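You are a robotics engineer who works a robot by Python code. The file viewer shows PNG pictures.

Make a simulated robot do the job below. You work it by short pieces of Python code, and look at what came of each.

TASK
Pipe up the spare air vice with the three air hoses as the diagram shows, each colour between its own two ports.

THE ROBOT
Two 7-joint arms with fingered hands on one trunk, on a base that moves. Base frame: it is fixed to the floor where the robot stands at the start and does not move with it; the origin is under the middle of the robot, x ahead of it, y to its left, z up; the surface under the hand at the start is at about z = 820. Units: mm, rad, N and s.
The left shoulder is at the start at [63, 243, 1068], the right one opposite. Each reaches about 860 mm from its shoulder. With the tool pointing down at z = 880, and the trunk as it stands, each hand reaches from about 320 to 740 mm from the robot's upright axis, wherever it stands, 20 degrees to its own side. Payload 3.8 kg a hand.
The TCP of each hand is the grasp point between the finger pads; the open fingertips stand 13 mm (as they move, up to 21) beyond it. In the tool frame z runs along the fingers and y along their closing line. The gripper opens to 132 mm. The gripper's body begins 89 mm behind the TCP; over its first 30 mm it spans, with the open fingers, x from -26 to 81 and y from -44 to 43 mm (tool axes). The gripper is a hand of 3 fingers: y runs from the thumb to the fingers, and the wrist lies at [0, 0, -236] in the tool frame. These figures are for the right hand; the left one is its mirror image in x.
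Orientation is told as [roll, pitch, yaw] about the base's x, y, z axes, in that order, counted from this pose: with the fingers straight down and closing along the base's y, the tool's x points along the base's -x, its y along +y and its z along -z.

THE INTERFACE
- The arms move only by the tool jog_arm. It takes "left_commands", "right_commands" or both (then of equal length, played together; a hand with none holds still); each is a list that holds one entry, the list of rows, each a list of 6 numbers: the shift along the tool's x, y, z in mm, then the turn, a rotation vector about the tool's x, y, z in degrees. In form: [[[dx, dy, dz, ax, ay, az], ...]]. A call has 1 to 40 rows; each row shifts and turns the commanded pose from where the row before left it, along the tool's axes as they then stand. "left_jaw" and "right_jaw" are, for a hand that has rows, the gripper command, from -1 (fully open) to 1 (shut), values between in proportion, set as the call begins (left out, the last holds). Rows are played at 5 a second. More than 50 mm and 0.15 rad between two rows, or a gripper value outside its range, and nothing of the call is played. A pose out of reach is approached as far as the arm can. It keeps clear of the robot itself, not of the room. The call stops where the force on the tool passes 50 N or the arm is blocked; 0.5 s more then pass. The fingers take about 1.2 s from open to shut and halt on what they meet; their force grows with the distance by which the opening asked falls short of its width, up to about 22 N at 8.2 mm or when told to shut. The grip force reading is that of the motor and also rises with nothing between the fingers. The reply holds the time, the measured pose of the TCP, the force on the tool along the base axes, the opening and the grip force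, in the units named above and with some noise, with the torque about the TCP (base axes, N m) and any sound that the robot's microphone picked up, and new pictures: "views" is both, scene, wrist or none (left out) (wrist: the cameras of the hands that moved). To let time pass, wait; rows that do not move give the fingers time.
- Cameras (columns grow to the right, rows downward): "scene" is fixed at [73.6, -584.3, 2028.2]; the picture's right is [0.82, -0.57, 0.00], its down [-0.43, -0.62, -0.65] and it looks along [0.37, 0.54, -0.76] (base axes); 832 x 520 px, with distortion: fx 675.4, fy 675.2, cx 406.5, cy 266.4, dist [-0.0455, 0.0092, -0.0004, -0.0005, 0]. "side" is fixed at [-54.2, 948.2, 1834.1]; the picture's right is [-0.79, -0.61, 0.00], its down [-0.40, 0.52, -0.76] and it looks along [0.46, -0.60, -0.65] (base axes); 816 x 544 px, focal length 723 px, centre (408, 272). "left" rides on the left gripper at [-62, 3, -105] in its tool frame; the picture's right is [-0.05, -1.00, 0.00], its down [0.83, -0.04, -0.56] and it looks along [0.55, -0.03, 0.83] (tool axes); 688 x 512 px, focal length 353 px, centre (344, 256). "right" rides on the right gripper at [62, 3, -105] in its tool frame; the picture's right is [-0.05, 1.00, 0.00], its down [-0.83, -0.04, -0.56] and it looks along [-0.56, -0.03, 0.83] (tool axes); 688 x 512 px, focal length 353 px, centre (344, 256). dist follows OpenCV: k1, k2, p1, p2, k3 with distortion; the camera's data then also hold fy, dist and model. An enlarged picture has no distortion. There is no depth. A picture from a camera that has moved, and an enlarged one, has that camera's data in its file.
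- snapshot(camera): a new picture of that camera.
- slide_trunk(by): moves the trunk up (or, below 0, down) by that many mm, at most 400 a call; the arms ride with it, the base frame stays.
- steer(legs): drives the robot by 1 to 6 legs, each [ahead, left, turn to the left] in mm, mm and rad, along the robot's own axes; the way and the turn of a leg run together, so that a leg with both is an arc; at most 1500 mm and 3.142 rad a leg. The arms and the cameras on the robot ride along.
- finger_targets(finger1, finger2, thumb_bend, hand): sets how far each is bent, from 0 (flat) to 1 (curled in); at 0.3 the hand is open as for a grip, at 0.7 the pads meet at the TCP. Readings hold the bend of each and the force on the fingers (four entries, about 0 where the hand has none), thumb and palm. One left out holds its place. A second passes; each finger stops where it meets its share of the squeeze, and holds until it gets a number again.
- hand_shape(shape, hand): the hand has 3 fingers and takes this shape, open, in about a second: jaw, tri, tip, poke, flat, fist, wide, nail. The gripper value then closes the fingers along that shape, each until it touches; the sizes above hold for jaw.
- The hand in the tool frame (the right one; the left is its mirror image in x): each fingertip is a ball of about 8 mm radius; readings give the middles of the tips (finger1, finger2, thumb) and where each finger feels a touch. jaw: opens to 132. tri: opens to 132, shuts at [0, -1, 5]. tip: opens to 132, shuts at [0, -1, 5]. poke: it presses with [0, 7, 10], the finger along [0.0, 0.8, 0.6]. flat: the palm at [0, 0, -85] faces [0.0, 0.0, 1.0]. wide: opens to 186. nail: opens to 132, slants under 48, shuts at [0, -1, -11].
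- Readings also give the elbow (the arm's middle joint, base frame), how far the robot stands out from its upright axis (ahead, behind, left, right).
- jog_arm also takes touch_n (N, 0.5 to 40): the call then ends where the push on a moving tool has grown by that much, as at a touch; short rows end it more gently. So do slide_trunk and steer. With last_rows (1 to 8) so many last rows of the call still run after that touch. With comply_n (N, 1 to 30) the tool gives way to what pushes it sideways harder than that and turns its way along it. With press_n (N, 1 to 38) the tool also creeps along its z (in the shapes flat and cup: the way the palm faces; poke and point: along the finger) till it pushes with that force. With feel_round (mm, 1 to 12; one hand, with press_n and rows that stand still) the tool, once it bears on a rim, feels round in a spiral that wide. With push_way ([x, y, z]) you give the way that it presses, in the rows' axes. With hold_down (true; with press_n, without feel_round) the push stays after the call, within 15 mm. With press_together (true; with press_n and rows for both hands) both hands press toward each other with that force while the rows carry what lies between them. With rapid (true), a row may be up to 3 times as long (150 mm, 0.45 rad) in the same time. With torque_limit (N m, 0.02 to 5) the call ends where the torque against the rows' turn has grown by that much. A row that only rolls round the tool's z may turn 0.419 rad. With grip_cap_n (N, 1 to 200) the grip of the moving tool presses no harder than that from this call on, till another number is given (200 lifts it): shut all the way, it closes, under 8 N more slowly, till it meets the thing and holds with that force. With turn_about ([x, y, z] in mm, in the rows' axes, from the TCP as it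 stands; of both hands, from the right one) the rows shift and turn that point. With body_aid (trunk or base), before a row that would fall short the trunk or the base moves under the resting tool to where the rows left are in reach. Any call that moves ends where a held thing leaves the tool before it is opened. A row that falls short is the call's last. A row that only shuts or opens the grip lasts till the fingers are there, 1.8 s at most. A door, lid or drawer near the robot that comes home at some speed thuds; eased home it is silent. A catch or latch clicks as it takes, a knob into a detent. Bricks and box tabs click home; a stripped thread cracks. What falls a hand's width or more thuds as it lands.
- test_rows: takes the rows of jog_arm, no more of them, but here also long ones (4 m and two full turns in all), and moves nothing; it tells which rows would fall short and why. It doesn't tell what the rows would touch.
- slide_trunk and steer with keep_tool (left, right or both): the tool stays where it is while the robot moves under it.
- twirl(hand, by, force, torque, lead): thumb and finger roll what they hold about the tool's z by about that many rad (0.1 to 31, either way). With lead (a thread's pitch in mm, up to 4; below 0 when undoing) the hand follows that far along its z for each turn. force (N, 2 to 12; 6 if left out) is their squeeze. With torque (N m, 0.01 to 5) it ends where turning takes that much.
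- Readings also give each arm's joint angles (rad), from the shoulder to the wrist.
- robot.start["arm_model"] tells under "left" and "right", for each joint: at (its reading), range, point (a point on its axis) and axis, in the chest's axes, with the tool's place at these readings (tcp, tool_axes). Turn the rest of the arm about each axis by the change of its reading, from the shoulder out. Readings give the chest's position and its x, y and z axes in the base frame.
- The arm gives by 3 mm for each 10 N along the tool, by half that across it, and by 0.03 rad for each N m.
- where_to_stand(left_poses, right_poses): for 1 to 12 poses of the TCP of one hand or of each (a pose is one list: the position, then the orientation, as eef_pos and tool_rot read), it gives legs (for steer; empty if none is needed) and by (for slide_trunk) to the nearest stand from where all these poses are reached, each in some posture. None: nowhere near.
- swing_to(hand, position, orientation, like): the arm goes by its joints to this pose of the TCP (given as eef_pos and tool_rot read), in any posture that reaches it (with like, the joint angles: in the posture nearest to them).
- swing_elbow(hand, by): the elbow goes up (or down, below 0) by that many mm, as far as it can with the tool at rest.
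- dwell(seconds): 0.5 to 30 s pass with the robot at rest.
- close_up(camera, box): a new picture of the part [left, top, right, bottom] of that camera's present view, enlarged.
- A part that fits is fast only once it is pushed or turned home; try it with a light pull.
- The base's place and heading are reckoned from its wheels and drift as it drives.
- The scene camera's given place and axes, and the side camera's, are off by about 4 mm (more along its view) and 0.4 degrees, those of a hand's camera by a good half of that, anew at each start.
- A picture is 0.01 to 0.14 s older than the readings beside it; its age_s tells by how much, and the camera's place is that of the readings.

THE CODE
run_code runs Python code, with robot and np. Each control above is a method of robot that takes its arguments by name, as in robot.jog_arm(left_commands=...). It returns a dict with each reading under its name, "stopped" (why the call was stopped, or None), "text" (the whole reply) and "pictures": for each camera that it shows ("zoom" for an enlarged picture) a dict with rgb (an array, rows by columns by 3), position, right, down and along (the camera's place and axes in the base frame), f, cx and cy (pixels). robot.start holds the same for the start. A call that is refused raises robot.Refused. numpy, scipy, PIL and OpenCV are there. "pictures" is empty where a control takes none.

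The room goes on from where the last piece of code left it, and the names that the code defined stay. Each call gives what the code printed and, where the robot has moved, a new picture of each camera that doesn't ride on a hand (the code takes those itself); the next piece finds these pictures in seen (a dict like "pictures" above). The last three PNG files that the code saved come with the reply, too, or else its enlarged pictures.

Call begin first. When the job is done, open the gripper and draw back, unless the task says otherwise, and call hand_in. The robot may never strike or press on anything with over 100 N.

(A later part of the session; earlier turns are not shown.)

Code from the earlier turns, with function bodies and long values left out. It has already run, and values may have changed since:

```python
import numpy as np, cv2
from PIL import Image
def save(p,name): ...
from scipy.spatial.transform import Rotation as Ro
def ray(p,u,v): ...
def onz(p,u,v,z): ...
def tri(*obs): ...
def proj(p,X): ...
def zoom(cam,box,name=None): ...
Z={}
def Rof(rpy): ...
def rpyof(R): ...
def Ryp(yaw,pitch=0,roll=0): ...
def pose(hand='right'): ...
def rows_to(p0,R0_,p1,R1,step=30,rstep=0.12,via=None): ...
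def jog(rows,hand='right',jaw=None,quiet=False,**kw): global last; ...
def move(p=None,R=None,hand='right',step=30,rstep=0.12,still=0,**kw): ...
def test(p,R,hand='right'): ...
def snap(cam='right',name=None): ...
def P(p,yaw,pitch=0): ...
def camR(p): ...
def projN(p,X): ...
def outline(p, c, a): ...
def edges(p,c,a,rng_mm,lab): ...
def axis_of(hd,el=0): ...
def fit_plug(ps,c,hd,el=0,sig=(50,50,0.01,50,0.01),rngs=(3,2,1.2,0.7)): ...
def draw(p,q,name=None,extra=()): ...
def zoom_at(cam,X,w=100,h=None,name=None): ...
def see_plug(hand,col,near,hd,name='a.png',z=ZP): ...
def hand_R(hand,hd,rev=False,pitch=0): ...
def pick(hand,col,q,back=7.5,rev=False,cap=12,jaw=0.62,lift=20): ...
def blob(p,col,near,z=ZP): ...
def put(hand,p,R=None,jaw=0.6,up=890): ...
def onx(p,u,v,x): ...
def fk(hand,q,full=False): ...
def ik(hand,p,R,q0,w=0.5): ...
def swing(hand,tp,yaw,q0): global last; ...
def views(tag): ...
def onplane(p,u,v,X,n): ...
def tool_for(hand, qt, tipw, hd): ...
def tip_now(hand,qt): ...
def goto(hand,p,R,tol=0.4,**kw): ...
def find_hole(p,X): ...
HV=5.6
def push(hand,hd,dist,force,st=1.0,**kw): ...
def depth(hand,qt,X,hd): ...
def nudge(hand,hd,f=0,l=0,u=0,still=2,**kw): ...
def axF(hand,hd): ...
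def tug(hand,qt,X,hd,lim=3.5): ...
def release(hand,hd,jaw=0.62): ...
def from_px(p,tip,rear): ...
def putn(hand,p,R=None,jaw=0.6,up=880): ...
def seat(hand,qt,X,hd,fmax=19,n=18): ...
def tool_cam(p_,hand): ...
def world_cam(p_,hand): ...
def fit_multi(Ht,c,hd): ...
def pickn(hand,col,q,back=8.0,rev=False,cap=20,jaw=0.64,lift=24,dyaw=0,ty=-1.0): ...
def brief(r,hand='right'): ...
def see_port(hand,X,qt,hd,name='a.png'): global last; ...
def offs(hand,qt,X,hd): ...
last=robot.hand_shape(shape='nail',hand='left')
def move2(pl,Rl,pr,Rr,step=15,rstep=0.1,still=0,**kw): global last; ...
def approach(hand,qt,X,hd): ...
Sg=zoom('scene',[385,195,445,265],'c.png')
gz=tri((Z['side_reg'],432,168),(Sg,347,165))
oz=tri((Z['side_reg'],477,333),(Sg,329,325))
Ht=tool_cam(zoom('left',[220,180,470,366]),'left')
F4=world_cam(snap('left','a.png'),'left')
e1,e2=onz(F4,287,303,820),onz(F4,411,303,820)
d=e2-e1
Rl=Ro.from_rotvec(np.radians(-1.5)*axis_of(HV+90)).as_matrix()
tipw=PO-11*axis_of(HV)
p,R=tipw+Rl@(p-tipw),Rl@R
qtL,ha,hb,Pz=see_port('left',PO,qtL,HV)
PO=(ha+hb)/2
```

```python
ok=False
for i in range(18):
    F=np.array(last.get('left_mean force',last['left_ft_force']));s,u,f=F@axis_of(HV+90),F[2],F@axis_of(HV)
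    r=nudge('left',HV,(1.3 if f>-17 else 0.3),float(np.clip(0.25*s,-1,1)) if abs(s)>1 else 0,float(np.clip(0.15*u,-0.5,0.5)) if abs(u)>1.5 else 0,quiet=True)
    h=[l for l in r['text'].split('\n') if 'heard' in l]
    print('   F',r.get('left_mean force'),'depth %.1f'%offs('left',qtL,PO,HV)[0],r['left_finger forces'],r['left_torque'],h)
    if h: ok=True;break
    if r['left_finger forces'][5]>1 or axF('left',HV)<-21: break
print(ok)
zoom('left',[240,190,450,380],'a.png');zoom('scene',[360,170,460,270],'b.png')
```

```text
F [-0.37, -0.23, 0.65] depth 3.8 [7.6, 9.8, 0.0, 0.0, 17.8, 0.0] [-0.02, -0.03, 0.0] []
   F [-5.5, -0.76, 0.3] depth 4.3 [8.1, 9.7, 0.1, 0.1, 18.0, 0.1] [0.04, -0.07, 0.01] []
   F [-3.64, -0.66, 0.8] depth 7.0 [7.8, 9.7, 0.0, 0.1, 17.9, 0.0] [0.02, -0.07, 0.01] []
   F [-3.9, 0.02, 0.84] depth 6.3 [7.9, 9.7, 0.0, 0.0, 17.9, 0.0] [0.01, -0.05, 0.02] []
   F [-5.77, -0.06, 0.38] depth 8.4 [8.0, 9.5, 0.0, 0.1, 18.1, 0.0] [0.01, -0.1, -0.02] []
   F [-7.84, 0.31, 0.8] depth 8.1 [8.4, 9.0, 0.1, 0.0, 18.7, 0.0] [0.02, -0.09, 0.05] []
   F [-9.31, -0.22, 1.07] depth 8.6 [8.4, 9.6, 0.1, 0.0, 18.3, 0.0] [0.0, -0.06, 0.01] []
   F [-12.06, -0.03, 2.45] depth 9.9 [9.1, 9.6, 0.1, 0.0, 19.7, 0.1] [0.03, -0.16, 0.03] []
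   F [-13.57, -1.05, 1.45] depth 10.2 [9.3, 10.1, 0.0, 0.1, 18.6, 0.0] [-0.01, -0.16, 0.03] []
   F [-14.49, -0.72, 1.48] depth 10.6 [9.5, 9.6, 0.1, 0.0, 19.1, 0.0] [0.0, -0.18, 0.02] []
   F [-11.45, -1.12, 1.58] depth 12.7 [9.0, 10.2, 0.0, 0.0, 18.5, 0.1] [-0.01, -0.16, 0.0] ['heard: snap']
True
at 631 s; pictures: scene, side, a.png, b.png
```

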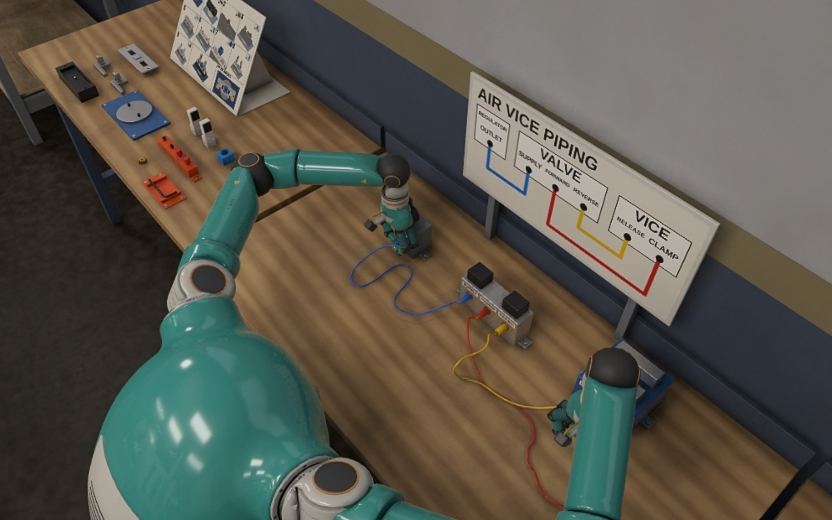

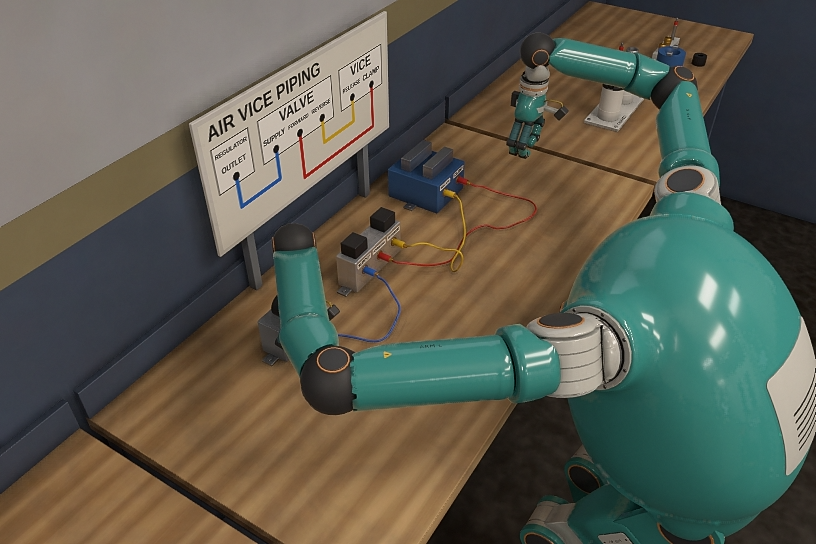

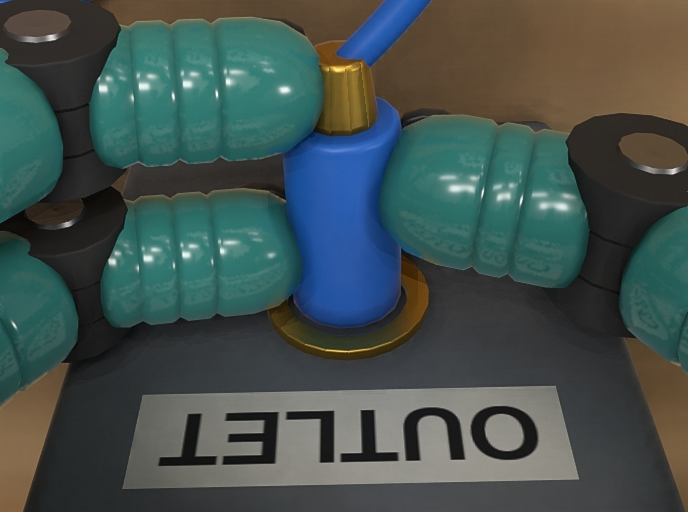

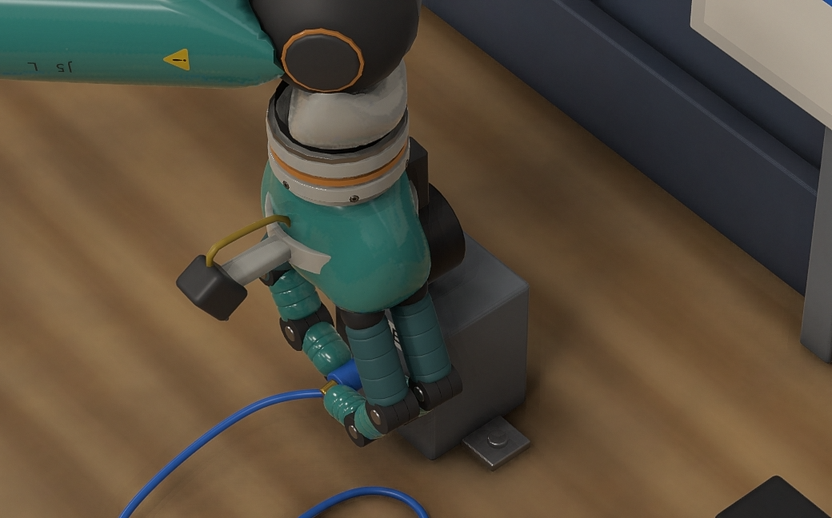

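```python
for i in range(2):
    nudge('left',HV,0.9);depth('left',qtL,PO,HV)
    if axF('left',HV)<-15 or last['left_finger forces'][5]>1: break
tug('left',qtL,PO,HV)
release('left',HV)
zoom_at('left',PO,80,name='a.png')
```

```text
t 631.2 pos [674.9, 321.3, 854.7] rpy [  -0.11    1.15 -179.05] F [-10.79, -1.91, 1.62] open 6.4 ff [9.1, 10.5, 0.1, 0.0, 18.3, 0.1] 
   depth 15.4 lateral -0.7 up 1.8
 t 631.9 pos [675.1, 321.2, 854.7] rpy [  -0.11    1.15 -178.99] F [-12.46, -0.97, 1.31] open 6.4 ff [9.2, 9.9, 0.0, 0.1, 19.0, 0.1] 
   depth 15.6 lateral -0.8 up 1.8
   F -8.3 depth 15.3 []
   F -4.8 depth 15.0 []
   F -0.1 depth 14.9 []
   F 0.8 depth 14.8 []
   F 4.6 depth 14.7 []
 t 637.5 pos [672.5, 321.6, 854.2] rpy [   0.      1.43 -178.82] F [0.34, 0.21, 0.8] open 26.1 ff [0.0, 0.0, 0.0, 0.1, 0.0, 0.0] 
 t 641.3 pos [631.3, 317.3, 916.9] rpy [   0.06    1.43 -178.88] F [-0.6, 0.3, 0.5] open 26.1 ff [0.1, 0.0, 0.1, 0.0, 0.0, 0.1]
at 641 s; pictures: scene, side, a.png
```

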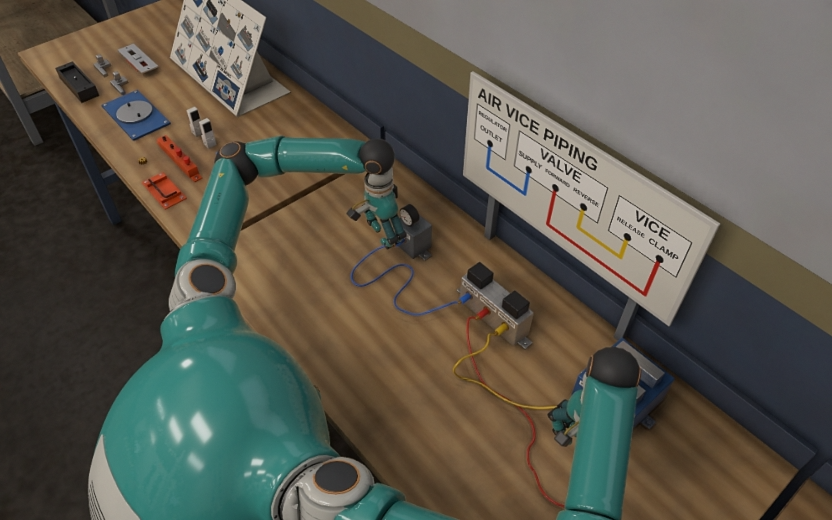

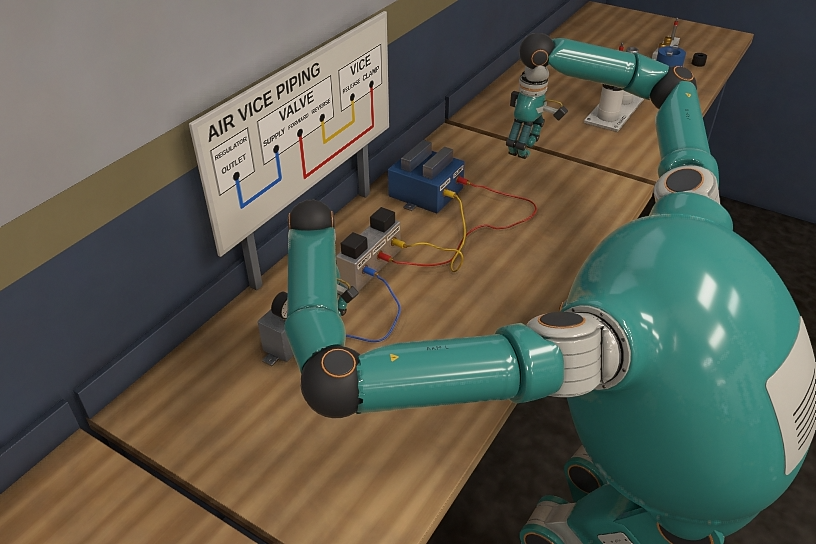

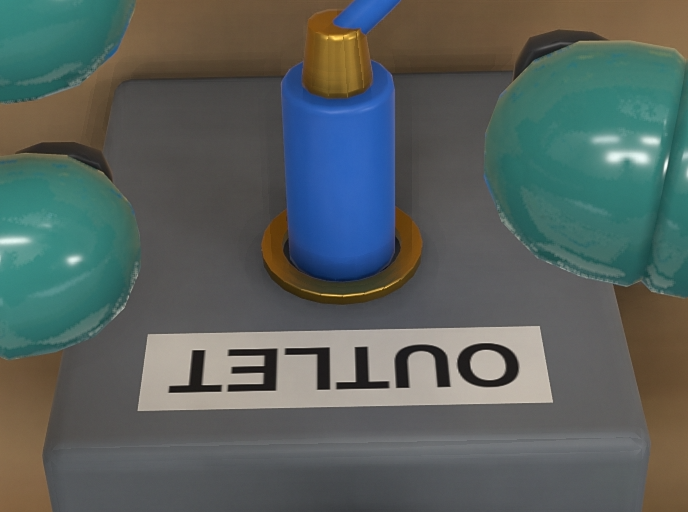

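```python
move((540,430,1000),Ryp(120),'left',quiet=True)
move((520,-350,1010),Ryp(5),'right',quiet=True)
for h in('left','right'):
    last=robot.hand_shape(shape='jaw',hand=h);jog([[0]*6]*2,h,jaw=-1.0)
last=robot.steer(legs=[[-110,0,0]]);print(last['stopped'],last['robot x, y, heading'])
last=robot.dwell(seconds=3)
a=zoom('scene',[445,272,525,345]);b=zoom('scene',[570,375,640,440]);c=zoom('scene',[375,200,445,265]);d=zoom('side',[420,165,490,215])
def fitim(p): return cv2.resize(p['rgb'].astype(np.uint8),(800,510))
Image.fromarray(np.vstack([np.hstack([fitim(c),fitim(a)]),np.hstack([fitim(b),fitim(d)])])).save('a.png')
zoom('scene',[330,190,690,520],'b.png');zoom('side',[245,150,560,400],'c.png')
```

```text
t 645.8 pos [539.3, 428.3, 1001.8] rpy [  0.11  -0.34 119.86] F [-0.06, -0.02, -0.13] open 131.8 ff [0.0, 0.1, 0.0, 0.0, 0.0, 0.0] 
 t 647.3 pos [520.3, -350.9, 1010.6] rpy [0.  0.  5.1] F [-0.06, 0.02, -0.06] open 132.2 ff [0.0, 0.1, 0.1, 0.0, 0.1, 0.1] 
None [6.6, 21.2, 0.006]
at 652 s; pictures: scene, side, a.png, b.png, c.png
```

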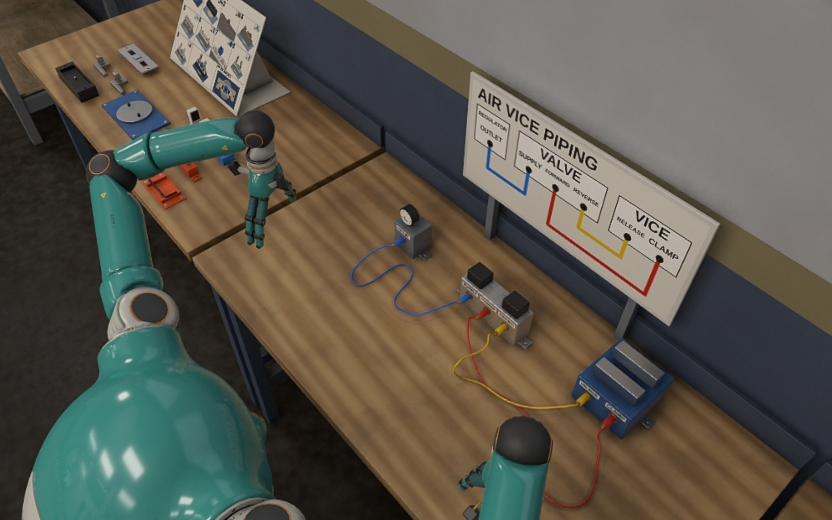

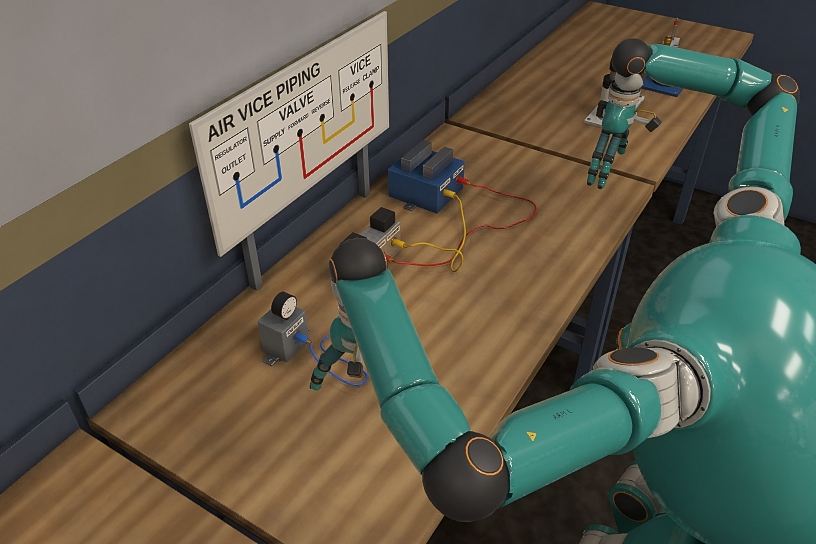

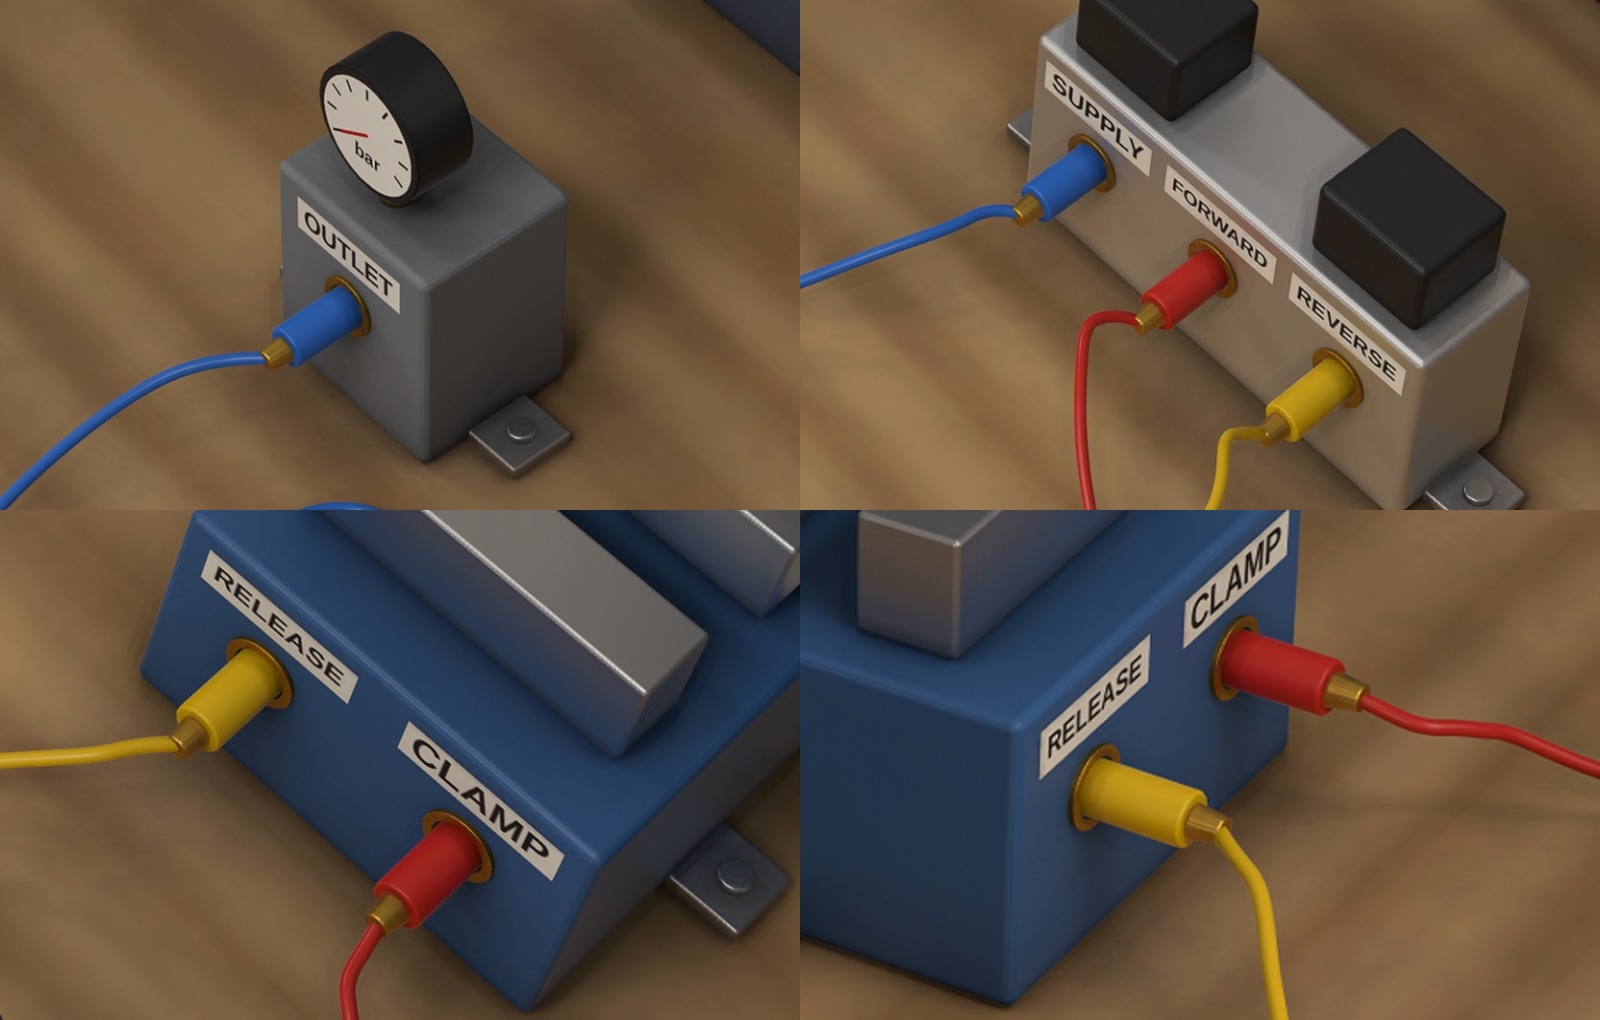

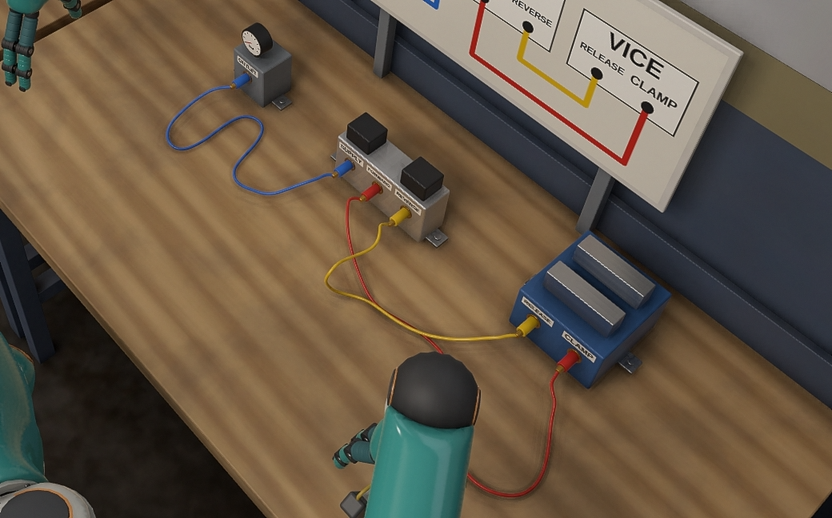

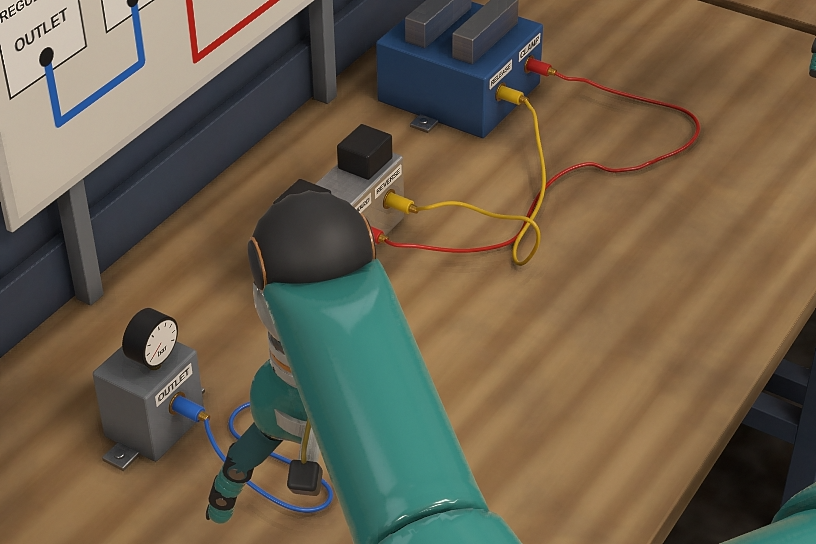

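Request:
hand_in()

```text
Handed in.
```

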